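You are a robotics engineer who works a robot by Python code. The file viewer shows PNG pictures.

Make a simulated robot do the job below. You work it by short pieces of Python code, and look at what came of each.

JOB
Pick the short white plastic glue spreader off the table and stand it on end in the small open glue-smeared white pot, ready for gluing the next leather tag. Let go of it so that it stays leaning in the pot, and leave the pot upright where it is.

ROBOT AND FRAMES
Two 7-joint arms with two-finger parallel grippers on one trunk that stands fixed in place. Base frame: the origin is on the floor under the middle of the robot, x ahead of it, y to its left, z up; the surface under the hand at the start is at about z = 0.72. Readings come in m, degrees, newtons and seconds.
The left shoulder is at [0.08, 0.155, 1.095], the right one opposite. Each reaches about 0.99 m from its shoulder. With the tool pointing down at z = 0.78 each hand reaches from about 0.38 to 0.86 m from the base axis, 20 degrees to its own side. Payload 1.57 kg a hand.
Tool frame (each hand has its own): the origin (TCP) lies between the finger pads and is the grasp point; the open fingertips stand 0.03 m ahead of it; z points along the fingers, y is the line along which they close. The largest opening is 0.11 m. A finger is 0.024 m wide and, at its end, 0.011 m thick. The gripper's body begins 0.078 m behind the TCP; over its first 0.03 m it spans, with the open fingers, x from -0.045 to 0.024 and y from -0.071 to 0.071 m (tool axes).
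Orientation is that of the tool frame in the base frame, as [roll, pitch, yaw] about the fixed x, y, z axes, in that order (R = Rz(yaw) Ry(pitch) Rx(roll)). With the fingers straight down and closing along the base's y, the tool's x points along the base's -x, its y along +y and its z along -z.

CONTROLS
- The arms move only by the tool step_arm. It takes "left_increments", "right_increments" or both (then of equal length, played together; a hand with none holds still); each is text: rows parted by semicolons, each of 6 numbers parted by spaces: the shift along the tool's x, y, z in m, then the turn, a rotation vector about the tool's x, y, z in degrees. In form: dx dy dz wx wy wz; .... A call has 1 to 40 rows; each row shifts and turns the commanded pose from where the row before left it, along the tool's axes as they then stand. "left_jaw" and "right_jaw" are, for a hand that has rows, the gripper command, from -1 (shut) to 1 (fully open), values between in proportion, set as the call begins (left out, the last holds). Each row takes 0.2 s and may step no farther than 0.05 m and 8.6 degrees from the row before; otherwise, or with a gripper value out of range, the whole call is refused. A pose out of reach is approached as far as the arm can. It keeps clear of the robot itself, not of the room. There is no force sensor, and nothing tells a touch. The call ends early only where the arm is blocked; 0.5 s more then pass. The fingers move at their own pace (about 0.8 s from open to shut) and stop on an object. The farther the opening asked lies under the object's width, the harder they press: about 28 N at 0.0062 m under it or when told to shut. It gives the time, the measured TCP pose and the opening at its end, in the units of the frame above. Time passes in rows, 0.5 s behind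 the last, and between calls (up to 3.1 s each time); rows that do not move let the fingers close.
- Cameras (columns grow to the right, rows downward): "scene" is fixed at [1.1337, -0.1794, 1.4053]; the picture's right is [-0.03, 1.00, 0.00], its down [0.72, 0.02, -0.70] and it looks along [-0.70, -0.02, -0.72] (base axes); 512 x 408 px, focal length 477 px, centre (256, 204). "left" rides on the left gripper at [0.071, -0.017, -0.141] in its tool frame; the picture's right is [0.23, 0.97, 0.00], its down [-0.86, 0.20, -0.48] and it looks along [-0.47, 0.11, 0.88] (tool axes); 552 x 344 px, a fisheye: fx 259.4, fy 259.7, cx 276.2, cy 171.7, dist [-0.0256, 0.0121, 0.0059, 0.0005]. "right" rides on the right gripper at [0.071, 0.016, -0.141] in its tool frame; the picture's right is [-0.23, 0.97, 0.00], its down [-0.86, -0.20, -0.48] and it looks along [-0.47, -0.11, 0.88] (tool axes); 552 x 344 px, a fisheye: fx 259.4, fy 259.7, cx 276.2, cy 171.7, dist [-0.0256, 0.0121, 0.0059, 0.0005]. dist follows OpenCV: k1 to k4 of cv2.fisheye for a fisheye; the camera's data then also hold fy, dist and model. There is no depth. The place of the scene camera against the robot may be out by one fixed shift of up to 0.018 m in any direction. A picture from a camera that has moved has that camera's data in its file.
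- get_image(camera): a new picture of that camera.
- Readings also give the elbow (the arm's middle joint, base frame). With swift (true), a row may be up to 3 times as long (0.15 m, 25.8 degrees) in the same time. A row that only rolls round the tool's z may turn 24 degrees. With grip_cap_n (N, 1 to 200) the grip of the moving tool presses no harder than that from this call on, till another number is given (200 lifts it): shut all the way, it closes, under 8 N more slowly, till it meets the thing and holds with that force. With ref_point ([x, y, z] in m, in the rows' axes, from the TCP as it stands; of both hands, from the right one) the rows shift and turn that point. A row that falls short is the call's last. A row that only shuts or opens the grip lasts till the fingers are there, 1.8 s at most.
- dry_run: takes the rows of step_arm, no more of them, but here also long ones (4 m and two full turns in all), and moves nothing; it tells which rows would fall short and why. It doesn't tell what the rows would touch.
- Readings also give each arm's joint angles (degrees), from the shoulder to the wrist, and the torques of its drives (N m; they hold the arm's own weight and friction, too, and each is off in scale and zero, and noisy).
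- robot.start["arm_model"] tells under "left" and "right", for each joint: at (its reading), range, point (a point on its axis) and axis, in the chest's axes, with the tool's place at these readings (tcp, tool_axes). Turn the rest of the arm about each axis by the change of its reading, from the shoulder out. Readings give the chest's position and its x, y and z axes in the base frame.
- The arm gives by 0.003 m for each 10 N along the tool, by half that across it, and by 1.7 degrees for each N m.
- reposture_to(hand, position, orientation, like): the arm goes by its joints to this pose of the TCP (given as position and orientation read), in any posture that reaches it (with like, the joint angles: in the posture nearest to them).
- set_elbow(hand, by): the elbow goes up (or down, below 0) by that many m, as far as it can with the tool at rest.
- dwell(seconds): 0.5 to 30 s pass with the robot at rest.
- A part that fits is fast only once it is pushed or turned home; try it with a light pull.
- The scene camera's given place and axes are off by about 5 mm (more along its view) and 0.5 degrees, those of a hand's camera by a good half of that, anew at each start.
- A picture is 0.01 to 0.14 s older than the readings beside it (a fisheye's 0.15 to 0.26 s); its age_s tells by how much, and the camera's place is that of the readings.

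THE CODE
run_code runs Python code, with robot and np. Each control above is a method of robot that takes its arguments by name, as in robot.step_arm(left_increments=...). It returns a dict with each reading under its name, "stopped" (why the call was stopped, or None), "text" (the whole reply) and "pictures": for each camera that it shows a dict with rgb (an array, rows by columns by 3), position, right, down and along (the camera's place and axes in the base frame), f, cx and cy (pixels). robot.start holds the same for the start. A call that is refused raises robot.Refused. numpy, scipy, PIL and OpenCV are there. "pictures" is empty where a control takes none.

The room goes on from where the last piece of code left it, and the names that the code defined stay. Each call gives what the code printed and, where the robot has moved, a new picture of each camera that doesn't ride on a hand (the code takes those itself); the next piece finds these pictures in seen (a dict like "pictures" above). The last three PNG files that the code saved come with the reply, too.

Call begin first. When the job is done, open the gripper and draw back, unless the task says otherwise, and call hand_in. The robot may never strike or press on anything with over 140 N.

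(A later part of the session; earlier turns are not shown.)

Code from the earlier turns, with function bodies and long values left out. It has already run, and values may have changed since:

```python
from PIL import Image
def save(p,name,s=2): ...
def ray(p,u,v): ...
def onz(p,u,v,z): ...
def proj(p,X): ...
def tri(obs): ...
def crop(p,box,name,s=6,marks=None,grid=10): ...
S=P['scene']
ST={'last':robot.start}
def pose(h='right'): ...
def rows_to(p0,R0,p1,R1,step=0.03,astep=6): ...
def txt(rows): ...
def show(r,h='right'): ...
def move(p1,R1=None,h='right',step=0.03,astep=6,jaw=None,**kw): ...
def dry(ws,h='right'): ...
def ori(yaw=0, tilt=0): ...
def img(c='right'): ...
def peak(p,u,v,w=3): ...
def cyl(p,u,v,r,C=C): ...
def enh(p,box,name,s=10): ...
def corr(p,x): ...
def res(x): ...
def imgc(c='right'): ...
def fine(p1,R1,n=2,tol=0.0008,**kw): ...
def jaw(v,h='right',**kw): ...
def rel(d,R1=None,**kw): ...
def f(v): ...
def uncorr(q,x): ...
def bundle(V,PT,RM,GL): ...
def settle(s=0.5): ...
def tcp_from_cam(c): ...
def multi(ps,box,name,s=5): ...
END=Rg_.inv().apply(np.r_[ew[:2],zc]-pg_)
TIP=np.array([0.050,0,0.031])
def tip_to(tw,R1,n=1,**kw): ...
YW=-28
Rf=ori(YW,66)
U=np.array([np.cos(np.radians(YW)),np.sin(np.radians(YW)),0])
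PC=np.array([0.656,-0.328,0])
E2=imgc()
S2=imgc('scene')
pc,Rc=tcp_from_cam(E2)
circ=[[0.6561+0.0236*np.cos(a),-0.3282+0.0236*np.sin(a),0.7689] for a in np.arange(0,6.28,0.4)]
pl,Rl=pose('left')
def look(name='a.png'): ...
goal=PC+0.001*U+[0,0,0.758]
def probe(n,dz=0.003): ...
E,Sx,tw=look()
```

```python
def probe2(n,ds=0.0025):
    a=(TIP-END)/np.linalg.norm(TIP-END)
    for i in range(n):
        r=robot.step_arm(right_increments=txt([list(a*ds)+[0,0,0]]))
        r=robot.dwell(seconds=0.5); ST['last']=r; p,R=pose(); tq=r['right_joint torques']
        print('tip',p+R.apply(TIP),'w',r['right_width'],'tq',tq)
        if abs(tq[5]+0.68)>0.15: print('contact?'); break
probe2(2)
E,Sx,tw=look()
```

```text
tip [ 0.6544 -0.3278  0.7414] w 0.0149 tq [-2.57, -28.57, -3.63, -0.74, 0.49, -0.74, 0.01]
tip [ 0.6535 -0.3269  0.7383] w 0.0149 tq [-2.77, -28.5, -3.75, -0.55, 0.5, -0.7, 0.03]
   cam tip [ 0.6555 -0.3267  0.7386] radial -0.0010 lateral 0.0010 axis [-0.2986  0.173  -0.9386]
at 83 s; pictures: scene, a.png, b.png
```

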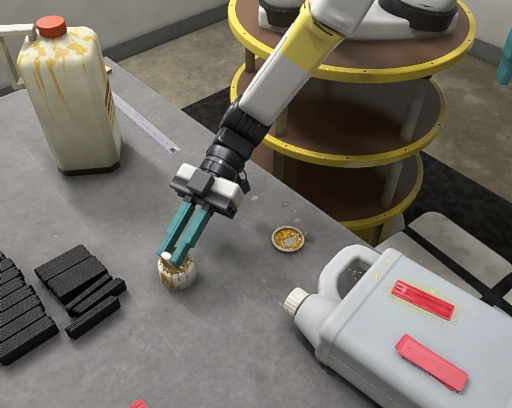

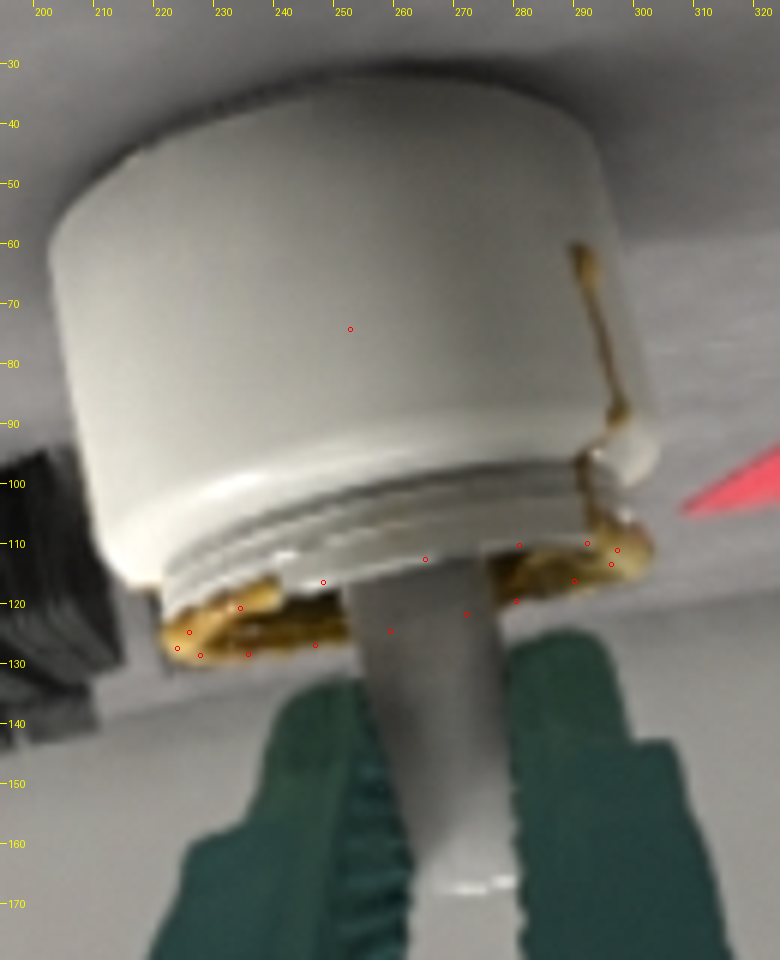

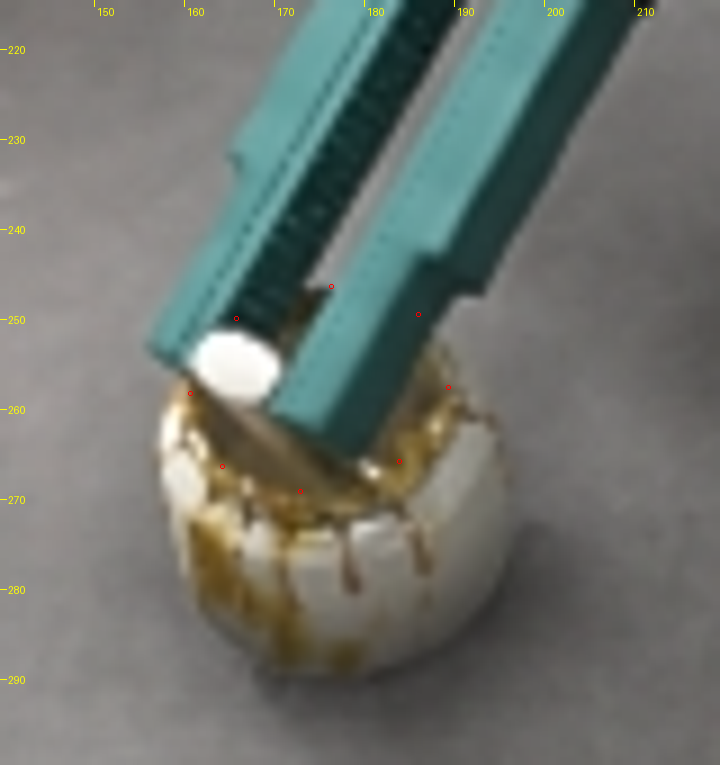

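```python
Vv=np.array([-U[1],U[0],0])
rel(0.0025*U-0.0007*Vv+[0,0,-0.0015]); settle()
E,Sx,tw=look()
```

```text
t 83.6 pos [0.6501, -0.326, 0.7952] ori [179.6, 65.7, 151.9] w 0.0149 q [-20.6, 73.4, -40.0, 120.9, 16.5, -60.5, 33.8] elbow [0.4494, -0.0584, 1.1964] stop None
   tq [-3.11, -28.94, -3.45, -0.31, 0.51, -0.65, -0.02]
t 84.1 pos [0.65, -0.3259, 0.7955] ori [179.7, 65.7, 151.8] w 0.0149 q [-20.7, 73.4, -40.0, 121.0, 16.5, -60.4, 33.8] elbow [0.4485, -0.056, 1.1985] stop None
   tq [-2.6, -28.47, -3.41, -0.58, 0.52, -0.71, 0.03]
   cam tip [ 0.6574 -0.3273  0.7369] radial 0.0009 lateral 0.0013 axis [-0.2975  0.1742 -0.9387]
at 84 s; pictures: scene, a.png, b.png
```

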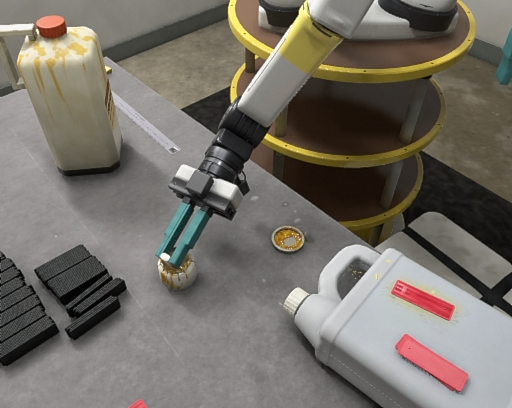

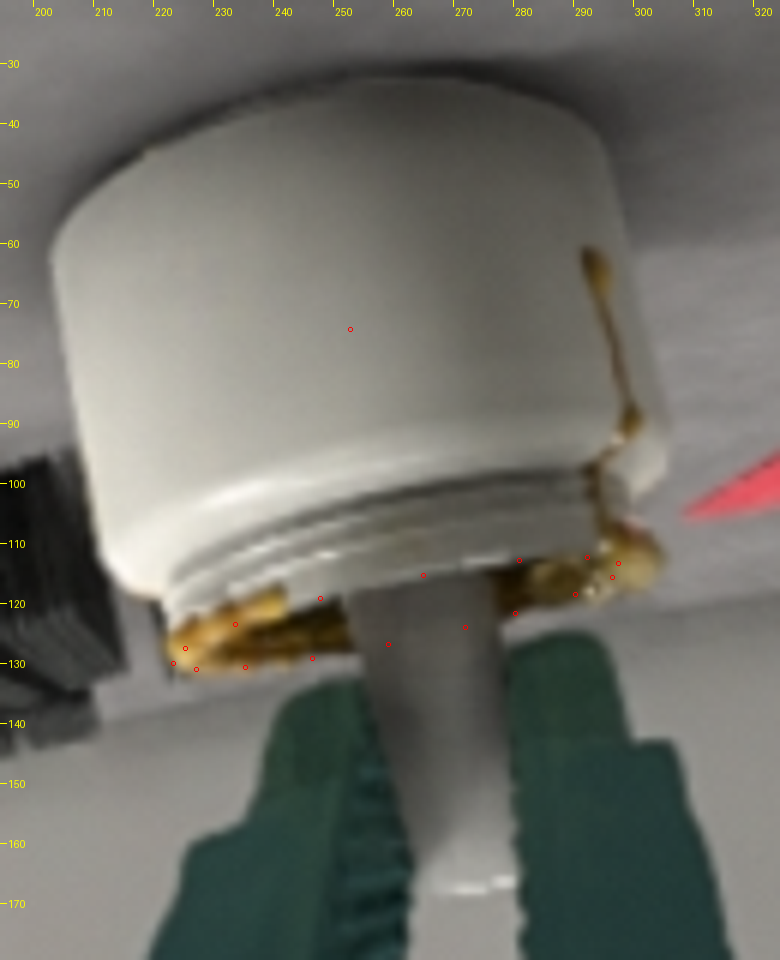

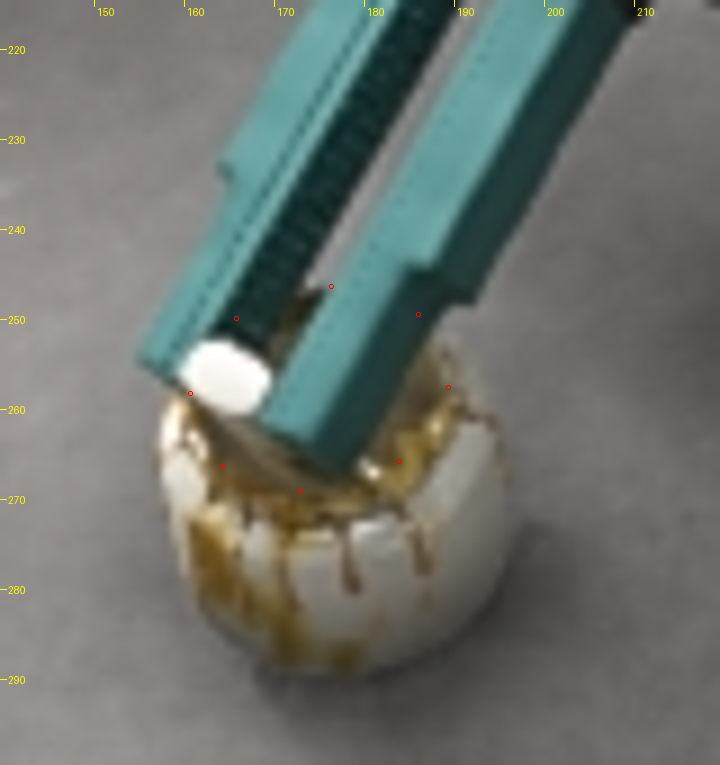

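```python
jaw(-0.62); settle(1.0)
E,Sx,tw=look()
```

```text
t 84.9 pos [0.6502, -0.326, 0.7956] ori [179.7, 65.8, 151.9] w 0.0214 q [-20.7, 73.4, -40.1, 121.0, 16.5, -60.5, 33.7] elbow [0.4482, -0.0556, 1.195] stop None
t 86.0 pos [0.6502, -0.326, 0.7956] ori [179.7, 65.8, 151.8] w 0.0214 q [-20.7, 73.4, -40.1, 121.0, 16.5, -60.5, 33.7] elbow [0.4482, -0.0556, 1.195] stop None
   tq [-2.68, -28.25, -3.53, -0.45, 0.46, -0.67, 0.04]
   cam tip [ 0.6576 -0.3274  0.737 ] radial 0.0011 lateral 0.0013 axis [-0.2966  0.1734 -0.9391]
at 86 s; pictures: scene, a.png, b.png
```

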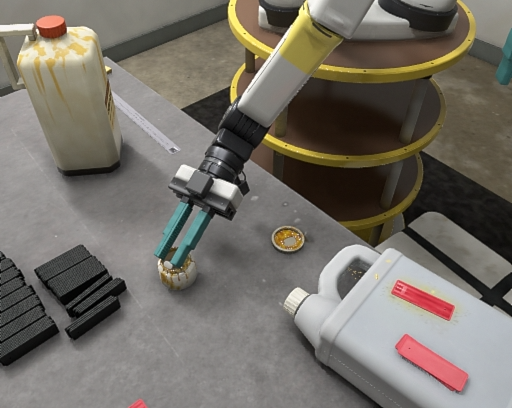

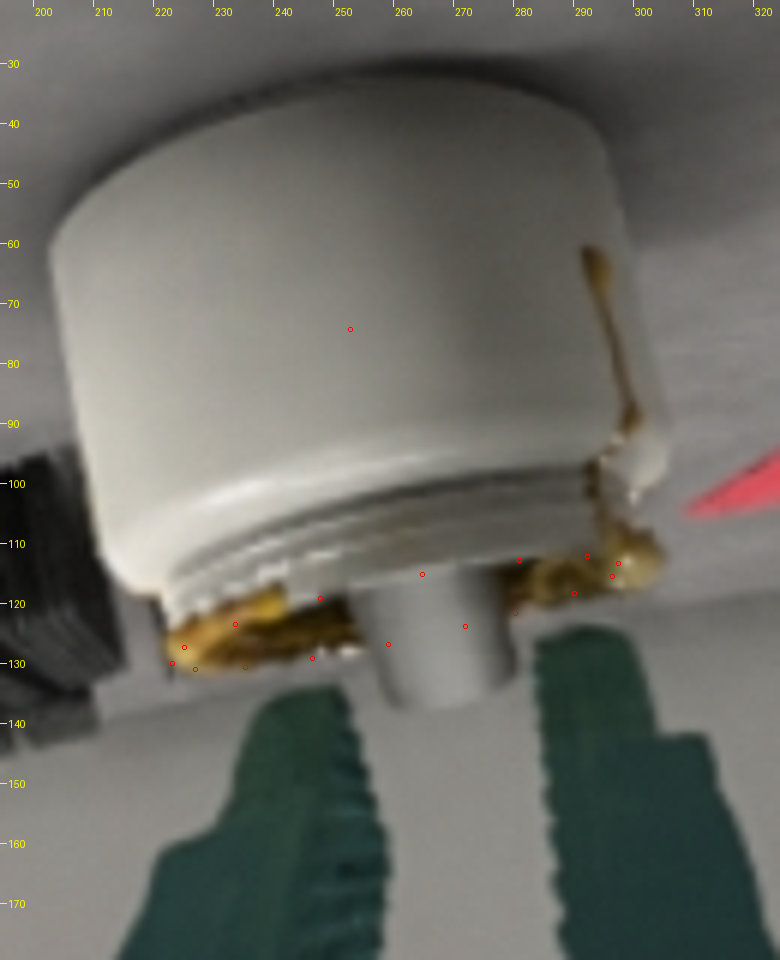

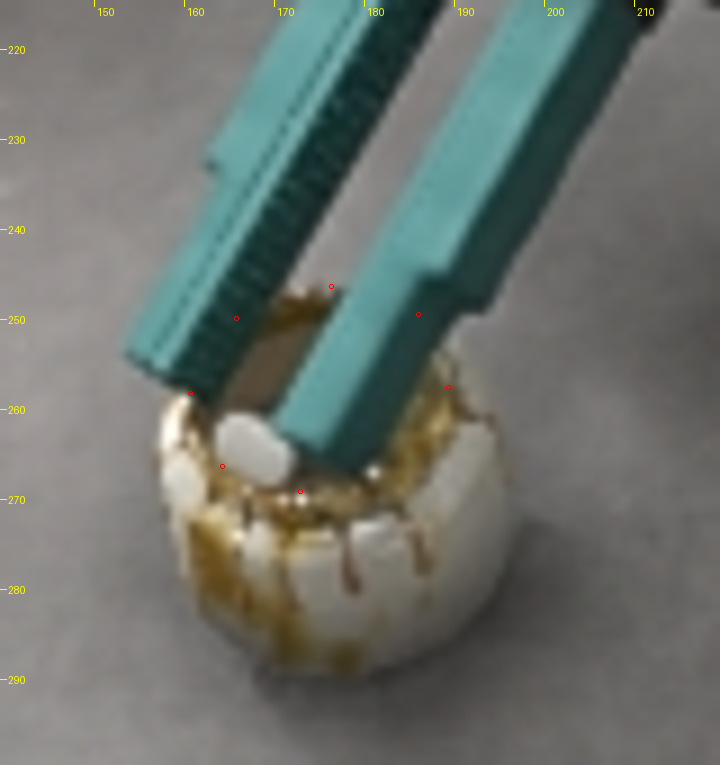

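```python
F0=E
rel(-0.006*U+[0,0,0.03],step=0.008)
rel(-0.02*U+[0,0,0.03],step=0.015,jaw=1); settle()
F1=imgc()
move([0.66,-0.32,0.87],ori(-10,25),step=0.02,astep=5); settle()
F2=imgc()
move([0.70,-0.325,0.86],ori(0,0),step=0.02,astep=5); settle()
F3=imgc()
for F,nm in ((F1,'a.png'),(F2,'b.png'),(F3,'c.png')):
    u=proj(F,PC+[0,0,0.76]).astype(int); crop(F,(u[0]-55,max(0,u[1]-55),u[0]+55,u[1]+55),nm,8)
```

```text
t 87.1 pos [0.6436, -0.3226, 0.8253] ori [179.7, 65.8, 151.8] w 0.0214 q [-22.6, 69.4, -41.9, 124.5, 14.8, -59.7, 33.9] elbow [0.4353, -0.0534, 1.2256] stop None
   tq [-2.84, -26.63, -3.77, -0.81, 0.6, -0.64, -0.02]
t 88.5 pos [0.6282, -0.3127, 0.8543] ori [179.7, 65.6, 151.6] w 0.1011 q [-25.3, 64.8, -42.9, 129.6, 14.0, -59.7, 33.1] elbow [0.4217, -0.0428, 1.2533] stop None
   tq [-2.35, -25.56, -3.09, -1.16, 0.57, -0.78, 0.04]
t 89.1 pos [0.6282, -0.3127, 0.8543] ori [179.7, 65.6, 151.6] w 0.1097 q [-25.3, 64.8, -42.9, 129.6, 14.1, -59.7, 33.1] elbow [0.4217, -0.0428, 1.2533] stop None
   tq [-2.59, -25.94, -3.34, -0.91, 0.43, -0.69, 0.03]
t 91.3 pos [0.6595, -0.3205, 0.872] ori [-179.9, 25.3, 170.4] w 0.1097 q [20.8, 39.0, 4.0, 107.0, -46.4, 9.0, 33.9] elbow [0.3361, -0.2938, 1.359] stop None
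t 91.8 pos [0.6586, -0.3216, 0.8712] ori [179.9, 25.3, 170.2] w 0.1097 q [21.0, 39.0, 4.2, 107.1, -46.3, 8.9, 33.7] elbow [0.3404, -0.2956, 1.359] stop None
   tq [-2.37, -28.8, 2.43, -4.23, -0.27, -0.36, 0.0]
t 93.4 pos [0.6995, -0.3259, 0.8608] ori [-179.8, -0.1, 179.9] w 0.1097 q [29.5, 56.4, 25.9, 71.8, -36.1, 58.1, 5.8] elbow [0.3907, -0.3389, 1.2549] stop None
t 93.9 pos [0.7, -0.3256, 0.8603] ori [-179.8, -0.2, 179.9] w 0.1097 q [29.5, 56.5, 25.9, 71.6, -36.1, 58.1, 5.7] elbow [0.388, -0.3374, 1.2567] stop None
   tq [-2.94, -36.31, 4.27, -4.76, -0.27, -0.06, 0.02]
at 94 s; pictures: scene, a.png, b.png, c.png
```

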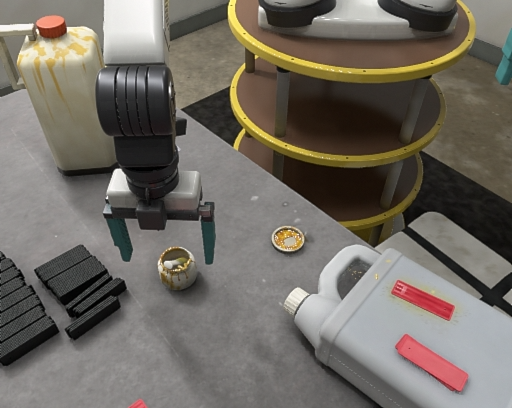

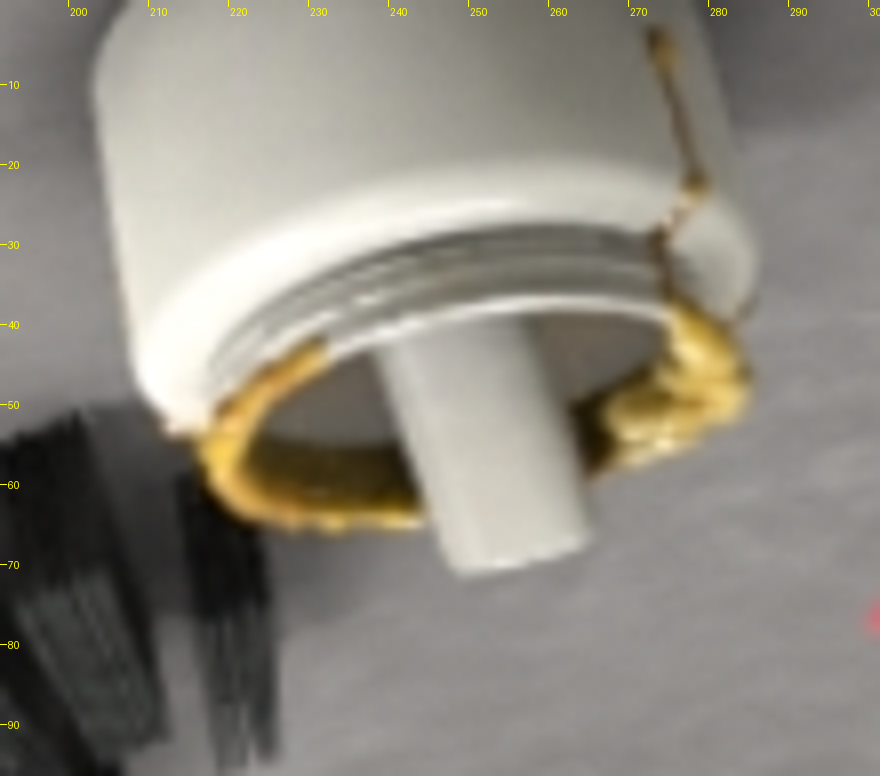

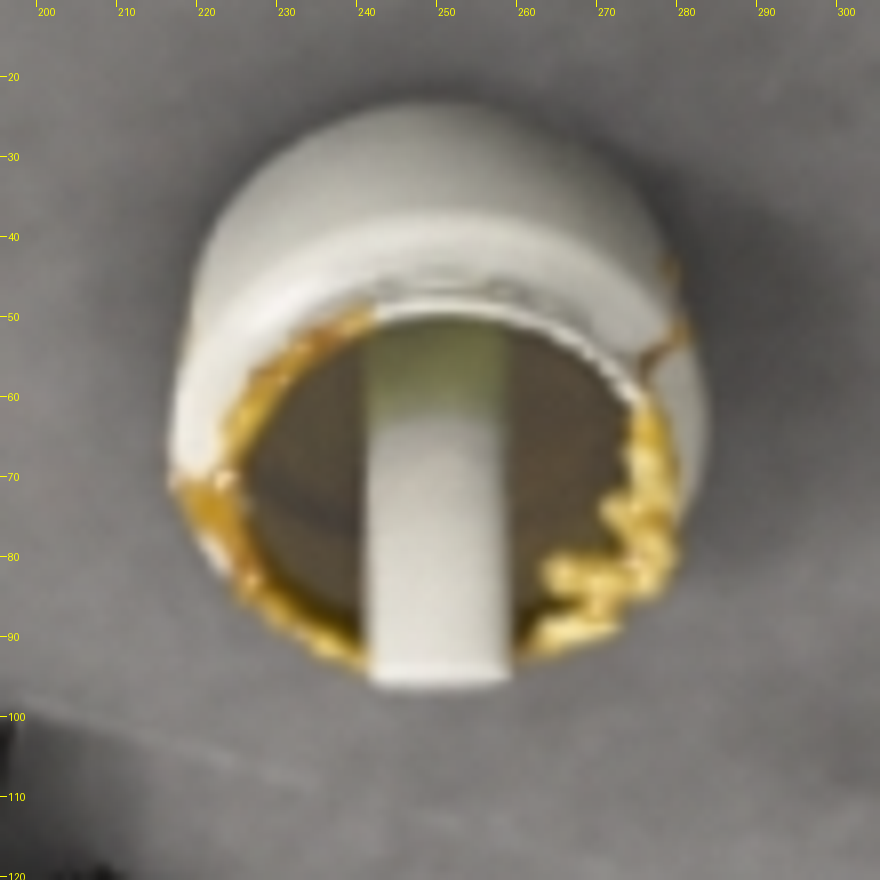

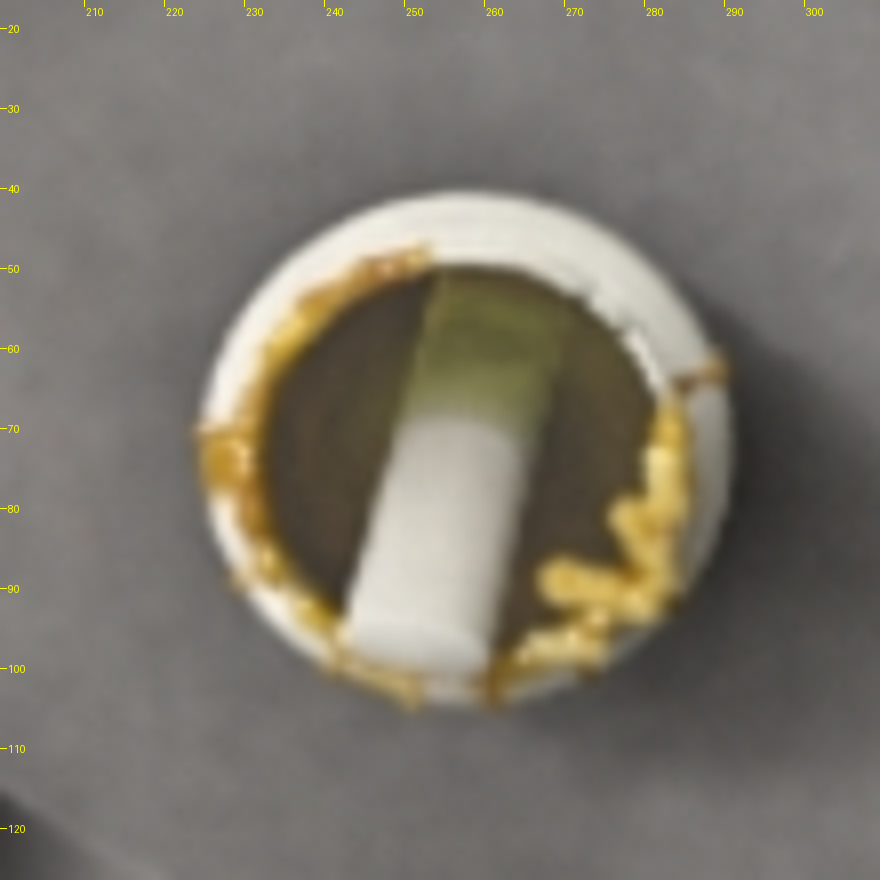

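```python
S5=imgc('scene')
print('L',tri([(F1,248.3,71),(F2,241.7,95.7),(F3,242.8,96),(F0,259,135.5)]))
print('R',tri([(F1,265.3,66.7),(F2,259,95),(F3,260,99.5),(F0,280.3,131.5)]))
# axis from the centre lines in several views
def plane(p,a,b):
    o,d1=ray(p,*a);_,d2=ray(p,*b);n=np.cross(d1,d2);return n/np.linalg.norm(n)
move([0.69,-0.42,0.86],ori(40,10),step=0.02,astep=5); settle()
F4=imgc(); u=proj(F4,PC+[0,0,0.76]).astype(int); crop(F4,(u[0]-55,max(0,u[1]-55),u[0]+55,u[1]+55),'a.png',8,marks=[proj(F4,c) for c in circ])
multi([S,S5],(145,235,210,300),'b.png',8)
```

```text
L (array([ 0.6719, -0.3436,  0.7758]), [array([ 0.2, -0.6]), array([ 1.5, -1. ]), array([-1.5,  0.7]), array([-0.4,  1.1])])
R (array([ 0.6783, -0.3298,  0.7762]), [array([ 1. , -0.7]), array([ 1.1, -0.6]), array([-1.7,  0.3]), array([-0.6,  0.9])])
t 96.1 pos [0.6913, -0.4214, 0.8589] ori [179.9, 9.8, -140.0] w 0.1097 q [46.4, 59.3, 38.4, 69.6, -38.8, 55.5, -45.1] elbow [0.3379, -0.4169, 1.2305] stop None
t 96.6 pos [0.6911, -0.4216, 0.8592] ori [179.9, 9.8, -140.0] w 0.1097 q [46.4, 59.2, 38.4, 69.7, -38.8, 55.4, -45.1] elbow [0.3397, -0.4213, 1.2303] stop None
   tq [-2.65, -36.36, 5.45, -4.67, -0.08, -0.05, 0.04]
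at 97 s; pictures: scene, a.png, b.png
```

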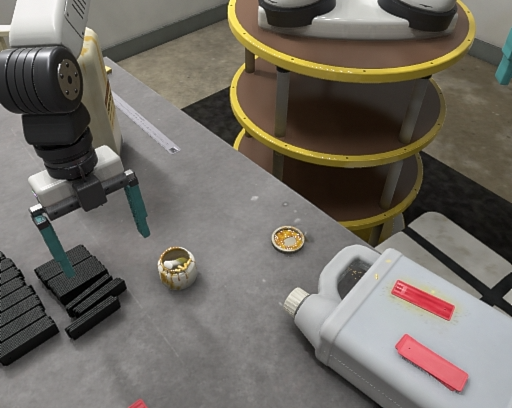

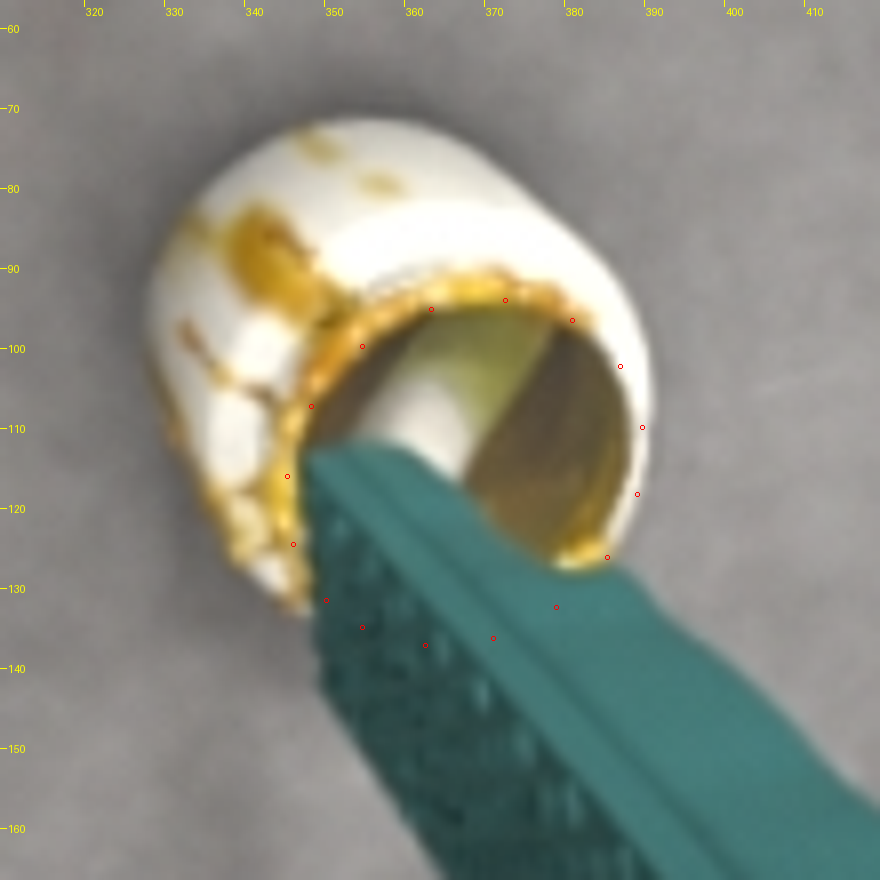

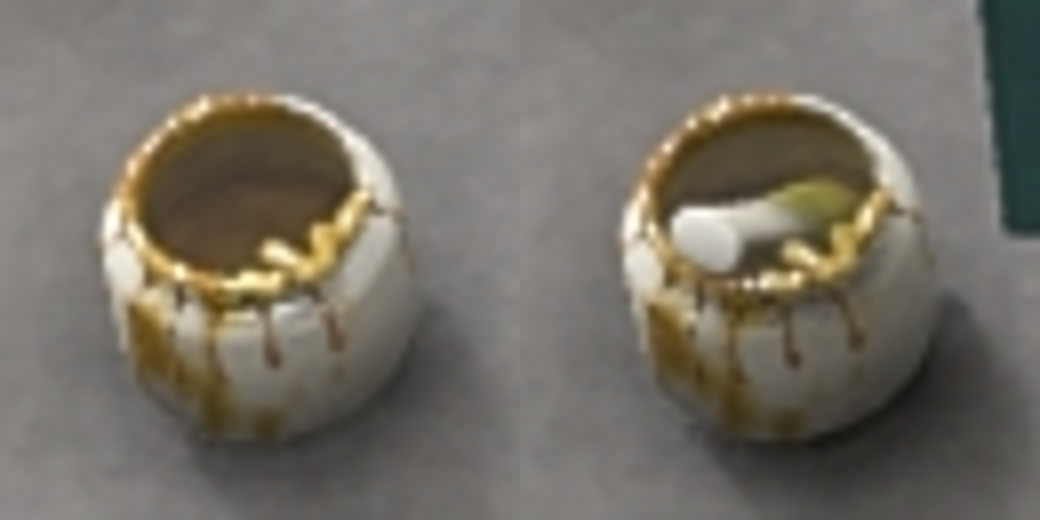

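```python
N=[plane(F2,(249.8,52),(250.3,95)),plane(F3,(262,53),(251.3,97)),plane(F4,(370.5,98),(361,111)),plane(F1,(247.5,40),(256.8,69))]
a=np.linalg.svd(np.array(N))[2][-1]; a*=np.sign(a[2]); print('axis',a,'lean',np.degrees(np.arccos(a[2])))
top=np.array([0.675,-0.3367,0.776]); print('tip',top-0.064*a)
move([0.66,-0.38,0.97],ori(10,0),step=0.025,astep=5)
move([0.58,-0.36,1.0],ori(0,0),step=0.025,astep=5)
settle(5.0)
S6=imgc('scene'); multi([S,S5,S6],(145,235,210,300),'a.png',7)
d=np.abs(S6['rgb'].astype(int)-S['rgb'].astype(int)).mean(2); Image.fromarray(np.clip(d*4,0,255).astype(np.uint8)).resize((1024,816)).save('b.png')
```

```text
axis [ 0.7208 -0.3568  0.5942] lean 53.541569356401396
tip [ 0.6289 -0.3139  0.738 ]
t 98.5 pos [0.6574, -0.3797, 0.9675] ori [-179.8, 0.1, -169.9] w 0.1097 q [38.1, 45.0, 31.7, 75.5, -33.9, 65.7, -10.3] elbow [0.33, -0.3638, 1.3196] stop None
t 100.4 pos [0.5826, -0.3593, 1.0008] ori [179.7, 0.1, -180.0] w 0.1097 q [43.3, 32.0, 32.9, 93.6, -29.2, 59.7, 0.3] elbow [0.2646, -0.3489, 1.3843] stop None
t 105.4 pos [0.5826, -0.3593, 1.0008] ori [179.7, 0.2, -180.0] w 0.1097 q [43.3, 32.0, 32.9, 93.6, -29.2, 59.7, 0.3] elbow [0.2646, -0.3489, 1.3843] stop None
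   tq [-2.3, -27.72, 3.97, -5.17, -0.28, 0.04, 0.0]
at 105 s; pictures: scene, a.png, b.png
```

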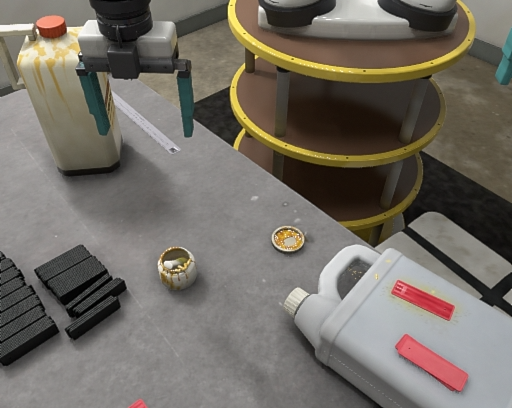

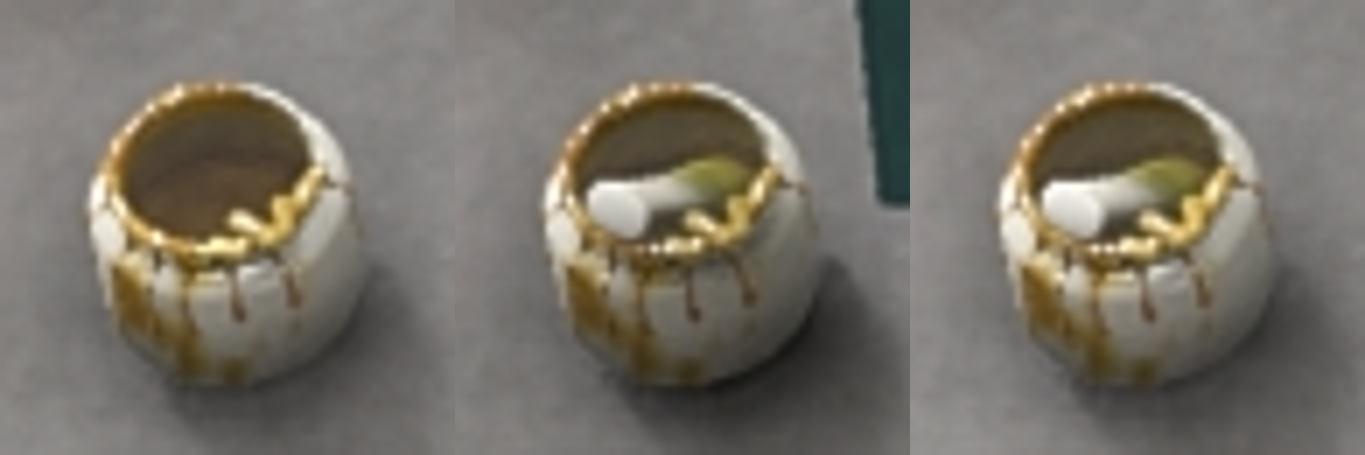

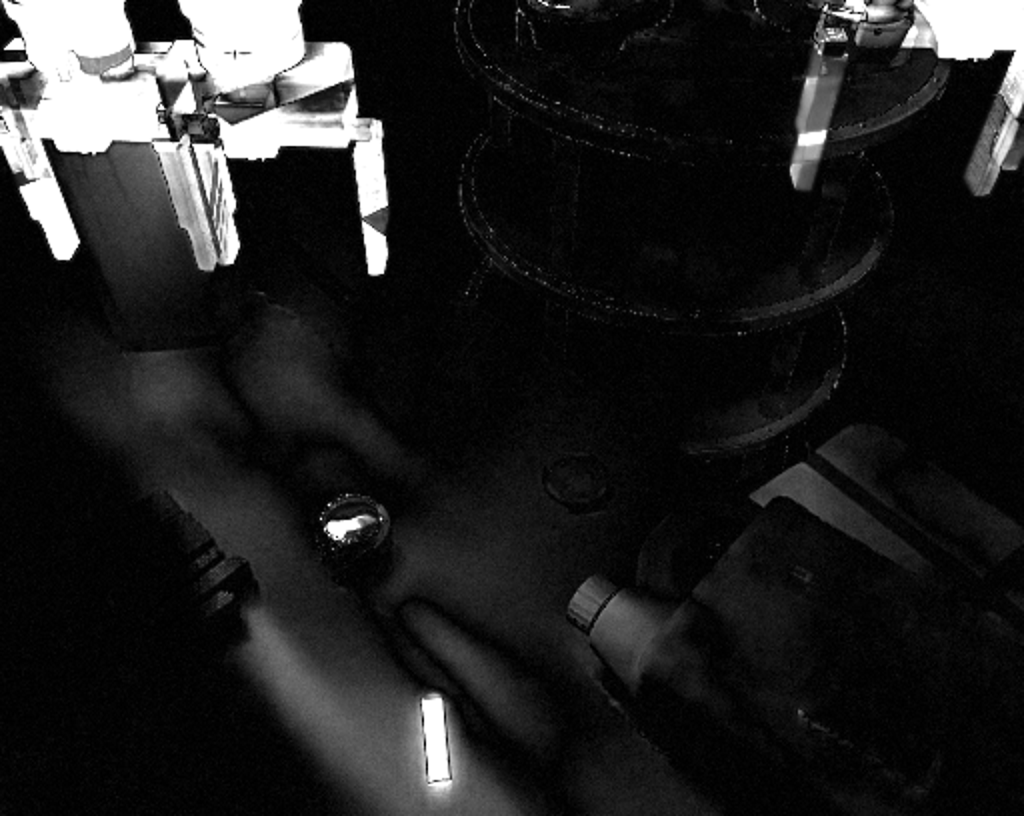

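```python
move([0.66,-0.34,0.90],ori(20,0),step=0.025,astep=5)
move([0.660,-0.325,0.83],ori(62,5),step=0.02,astep=5); settle()
G1=imgc()
move([0.68,-0.29,0.835],ori(62,-8),step=0.02,astep=5); settle()
G2=imgc()
move([0.70,-0.35,0.84],ori(-28,-12),step=0.02,astep=6); settle()
G3=imgc()
for F,nm in ((G1,'a.png'),(G2,'b.png'),(G3,'c.png')):
    u=proj(F,PC+[0,0,0.76]).astype(int); crop(F,(u[0]-55,max(0,u[1]-55),u[0]+55,u[1]+55),nm,8,marks=[proj(F,c) for c in circ])
```

```text
t 107.1 pos [0.659, -0.3381, 0.9008] ori [-180.0, 0.0, -160.2] w 0.1097 q [36.6, 49.6, 32.8, 81.3, -39.7, 58.7, -11.6] elbow [0.3489, -0.3613, 1.2922] stop None
t 109.8 pos [0.6591, -0.3255, 0.8301] ori [179.9, 5.0, -117.9] w 0.1097 q [42.4, 57.7, 39.3, 83.6, -47.5, 52.6, -49.8] elbow [0.3504, -0.3957, 1.2451] stop None
t 110.3 pos [0.6591, -0.3256, 0.8302] ori [179.9, 5.0, -117.9] w 0.1097 q [42.4, 57.7, 39.3, 83.5, -47.5, 52.6, -49.8] elbow [0.3504, -0.3957, 1.2451] stop None
   tq [-2.85, -33.6, 5.79, -3.78, -0.19, 0.02, 0.07]
t 111.4 pos [0.6803, -0.2919, 0.8345] ori [179.9, -8.0, -118.1] w 0.1097 q [28.7, 59.4, 32.5, 76.4, -51.5, 62.3, -41.3] elbow [0.401, -0.3326, 1.2395] stop None
t 111.9 pos [0.6804, -0.2915, 0.8346] ori [-180.0, -8.0, -118.1] w 0.1097 q [28.7, 59.4, 32.5, 76.4, -51.6, 62.3, -41.3] elbow [0.3996, -0.331, 1.2392] stop None
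   tq [-2.81, -35.45, 5.06, -4.05, -0.4, 0.13, 0.01]
t 115.2 pos [0.6997, -0.3513, 0.8408] ori [-179.9, -11.9, 152.0] w 0.1097 q [27.4, 66.8, 22.3, 50.6, -27.5, 76.1, 21.8] elbow [0.4193, -0.3312, 1.1918] stop None
t 115.7 pos [0.6998, -0.3511, 0.8408] ori [-179.9, -11.9, 152.2] w 0.1097 q [27.4, 66.7, 22.4, 50.6, -27.5, 76.1, 21.7] elbow [0.4193, -0.3312, 1.1918] stop None
   tq [-3.13, -38.73, 3.59, -5.12, -0.14, 0.23, -0.07]
at 116 s; pictures: scene, a.png, b.png, c.png
```

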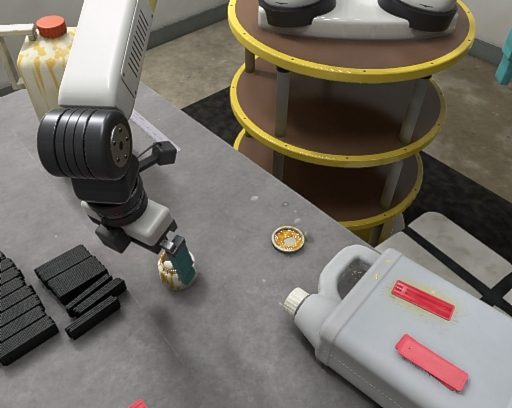

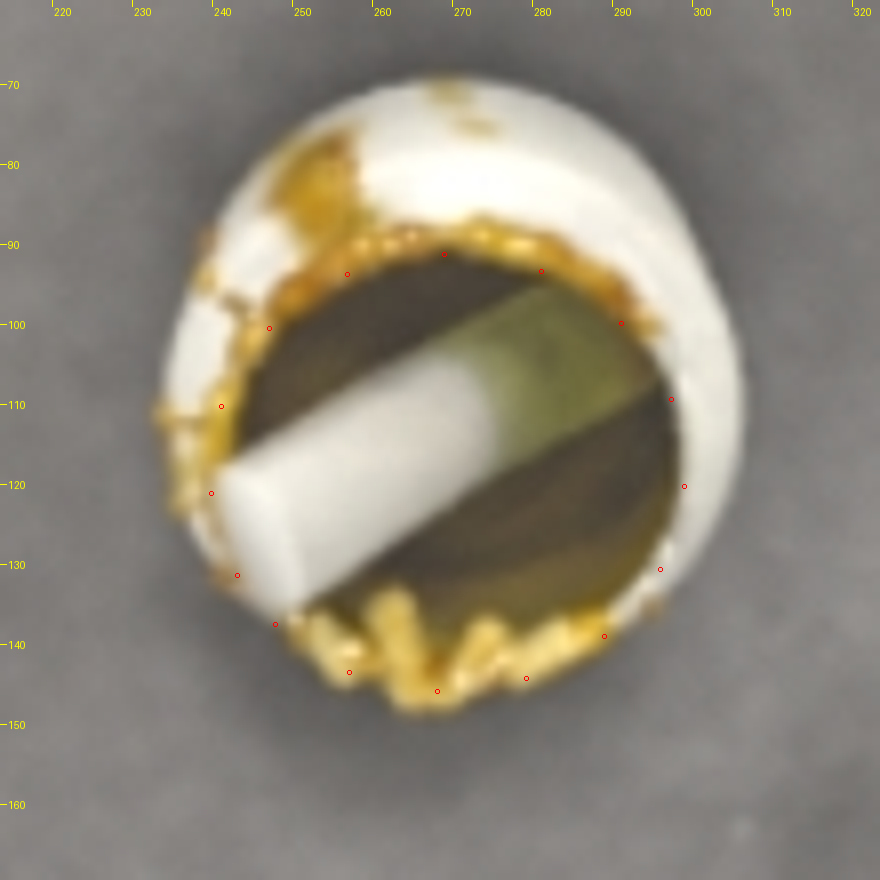

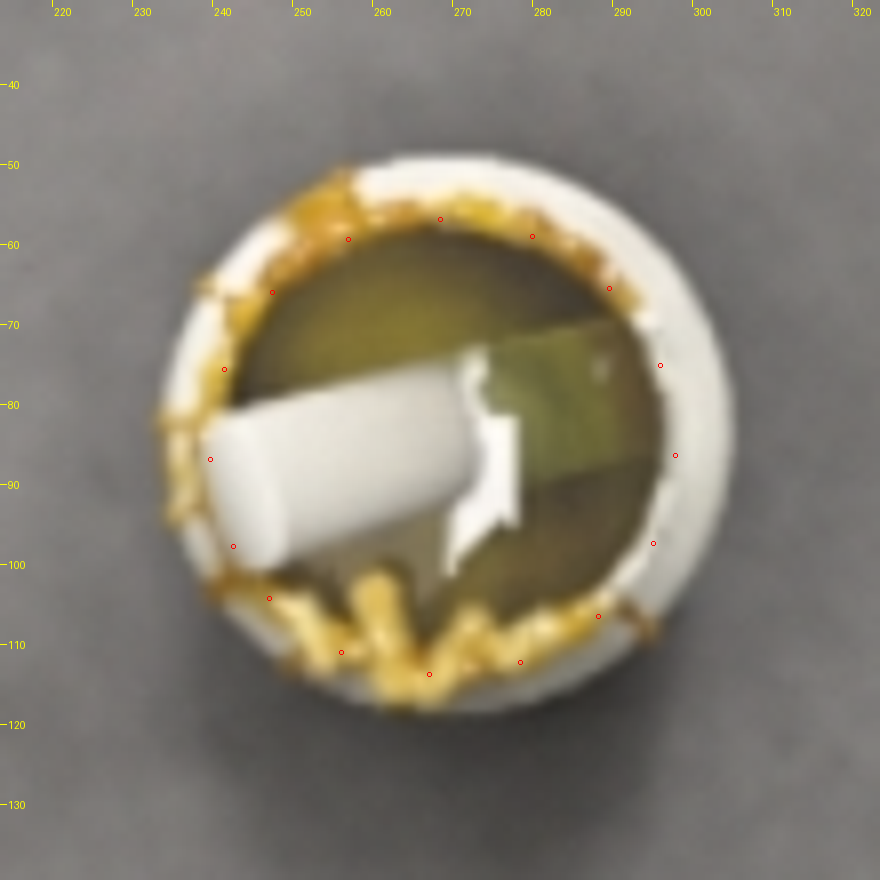

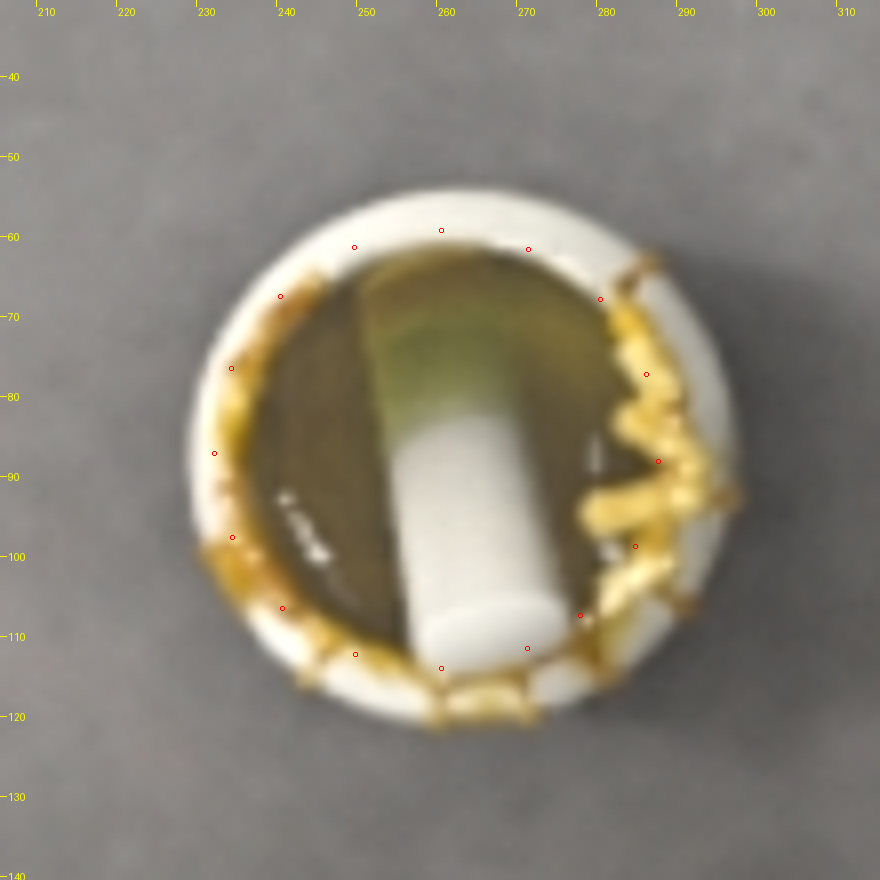

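```python
top,e_=tri([(G1,245.8,126.3),(G2,244.3,91),(G3,266.7,109.5),(F3,251.3,97.5),(F2,250.3,95.3),(F1,256.8,69),(F0,269.7,133.5)]); print(top,e_)
N=[plane(G1,(245.8,126.3),(271,110.8)),plane(G2,(244.3,91),(271,83.3)),plane(G3,(266.7,109.5),(262.3,85.7)),plane(F2,(250,64),(250.3,95.3)),plane(F3,(257,72),(251.3,97.5)),plane(F1,(247.5,40),(256.8,69))]
u_,s_,vt=np.linalg.svd(np.array(N)); a=vt[-1]*np.sign(vt[-1][2]); print(s_,'axis',a,'lean',np.degrees(np.arccos(a[2])),'tip',top-0.063*a-PC)
print('water',tri([(G1,271,110.8),(G2,271,83.3),(G3,262.3,85.7),(F3,257,72),(F2,250,66)]))
print('top radial',(top-PC)@U,(top-PC)@Vv)
```

```text
[ 0.6741 -0.3368  0.7758] [array([-0.9,  3.4]), array([-0.4,  1.7]), array([-1.4, -0. ]), array([-1.9, -0.4]), array([ 0.8, -1.6]), array([-0.3, -1.1]), array([-1.6,  0.9])]
[2.4082 0.4473 0.0252] axis [ 0.6509 -0.3127  0.6918] lean 46.22618910621163 tip [-0.0229  0.0109  0.7322]
water (array([ 0.6552, -0.3282,  0.7567]), [array([-0.7,  2.8]), array([-0.6,  1. ]), array([-1.7,  0.4]), array([-1.7, -0.3]), array([ 0.4, -2.3])])
top radial 0.020094776235150578 0.0007015120338617145
at 116 s; pictures: none, as the robot has not moved
```

```python
YW=-26; U=np.array([np.cos(np.radians(YW)),np.sin(np.radians(YW)),0]); Vv=np.array([-U[1],U[0],0])
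Rp=ori(YW,0); TOP=top.copy()
move([TOP[0],TOP[1],0.825],Rp,step=0.015,astep=5,jaw=-0.5); settle()
move([TOP[0],TOP[1],0.812],Rp,step=0.007); settle()
def look2():
    E=imgc(); Sx=imgc('scene'); pc,Rc=tcp_from_cam(E); ft=pc+Rc.apply([0,0,.03]); d=ft-PC
    print('   cam fingertip',ft,'radial %.4f lateral %.4f'%(d@U,d@Vv))
    crop(E,(205,65,325,185),'a.png',7,marks=[proj(E,TOP)]+[proj(E,c) for c in circ])
    crop(Sx,(140,215,220,300),'b.png',9)
    return E,Sx,ft
E,Sx,ft=look2()
```

```text
t 116.9 pos [0.6744, -0.3361, 0.8243] ori [-180.0, -0.1, 154.0] w 0.0849 q [30.0, 56.0, 21.3, 77.6, -34.3, 51.1, 30.5] elbow [0.3885, -0.342, 1.2587] stop None
t 117.4 pos [0.6744, -0.3362, 0.8242] ori [179.9, -0.1, 154.1] w 0.0736 q [30.0, 55.9, 21.4, 77.7, -34.3, 50.9, 30.4] elbow [0.3866, -0.3409, 1.2574] stop None
   tq [-2.62, -35.41, 4.0, -4.74, -0.3, -0.05, 0.01]
t 118.4 pos [0.675, -0.3353, 0.8134] ori [179.9, 0.2, 154.1] w 0.0498 q [29.8, 56.9, 20.6, 77.9, -34.7, 49.4, 31.0] elbow [0.3887, -0.3428, 1.2499] stop None
t 118.9 pos [0.6752, -0.3352, 0.8133] ori [-179.8, 0.0, 154.0] w 0.035 q [29.6, 57.0, 20.5, 77.6, -34.7, 49.8, 31.0] elbow [0.3906, -0.345, 1.249] stop None
   tq [-3.18, -35.0, 3.93, -4.95, -0.33, 0.07, 0.01]
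   cam fingertip [ 0.6752 -0.334   0.7834] radial 0.0199 lateral 0.0031
at 119 s; pictures: scene, a.png, b.png
```

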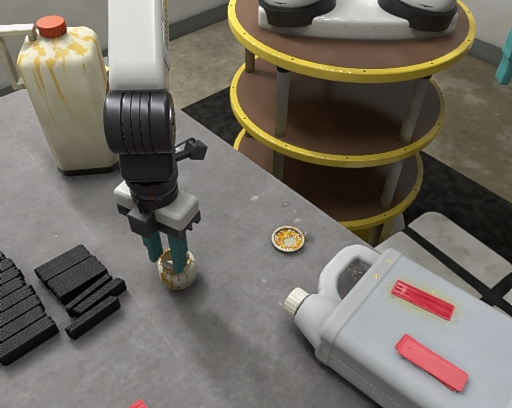

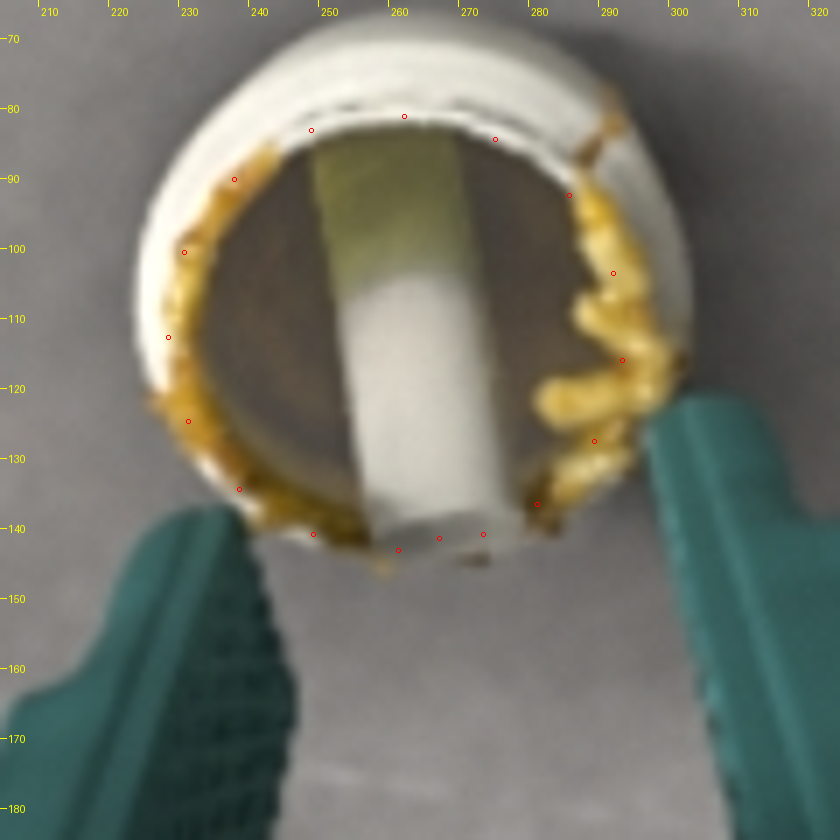

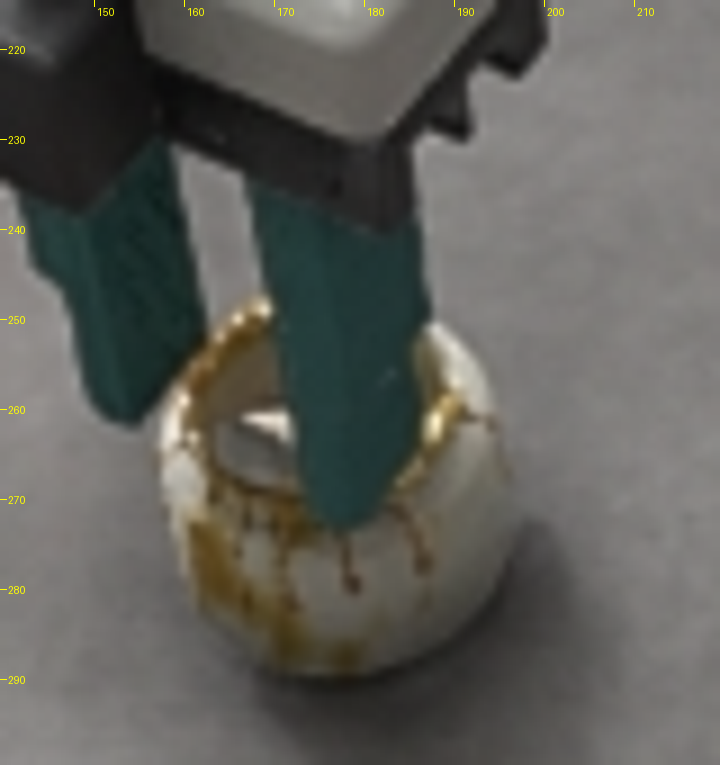

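```python
settle(0.7)
rel(-0.0015*Vv+[0,0,-0.008],step=0.004); settle()
def tqavg(n=3):
    return np.mean([robot.get_image(camera='right').get('right_joint torques') or robot.dwell(seconds=0.5)['right_joint torques'] for _ in range(n)],0)
base=tqavg(); print(base)
for i in range(4):
    p,R=pose(); r=robot.step_arm(right_increments=txt([list(R.inv().apply([0,0,-0.0013]))+[0,0,0]])); r=robot.dwell(seconds=0.5); ST['last']=r
    t_=tqavg(); print(r['right_position'],r['right_width'],t_-base)
    if t_[1]-base[1]>1.0: print('contact'); break
E,Sx,ft=look2()
```

```text
t 119.7 pos [0.6746, -0.3358, 0.8135] ori [179.8, 0.0, 154.1] w 0.03 q [29.9, 56.9, 20.7, 77.7, -34.5, 49.7, 30.7] elbow [0.3904, -0.3432, 1.251] stop None
   tq [-3.45, -34.59, 4.25, -4.83, -0.15, 0.1, 0.02]
t 120.6 pos [0.6729, -0.3369, 0.8035] ori [179.8, 0.0, 154.1] w 0.0279 q [29.9, 57.8, 20.4, 77.4, -34.7, 49.0, 30.6] elbow [0.3885, -0.3449, 1.2459] stop None
   tq [-2.83, -35.73, 4.12, -4.82, -0.23, -0.01, -0.04]
t 121.1 pos [0.673, -0.3369, 0.8038] ori [179.8, 0.0, 154.1] w 0.0279 q [29.9, 57.8, 20.4, 77.5, -34.7, 49.0, 30.7] elbow [0.3885, -0.3449, 1.2459] stop None
   tq [-3.2, -35.54, 3.81, -4.71, -0.28, 0.01, 0.03]
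[ -3.0133 -35.2633   3.9667  -4.7367  -0.26     0.0233   0.0133]
[0.6736, -0.3377, 0.8033] 0.0279 [ 0.12    0.12   -0.0633  0.05   -0.0233  0.0133 -0.0033]
[0.675, -0.3374, 0.8019] 0.0279 [ 0.0633  0.0933 -0.03    0.1033  0.0133 -0.01   -0.0033]
[0.6742, -0.3368, 0.8007] 0.0279 [ 0.0067  0.06   -0.0867  0.0833 -0.0333  0.0167 -0.0067]
[0.6739, -0.3377, 0.7993] 0.0279 [ 0.0167 -0.06   -0.0867  0.1333 -0.01   -0.02   -0.0033]
   cam fingertip [ 0.6747 -0.3365  0.7693] radial 0.0205 lateral 0.0006
at 133 s; pictures: scene, a.png, b.png
```

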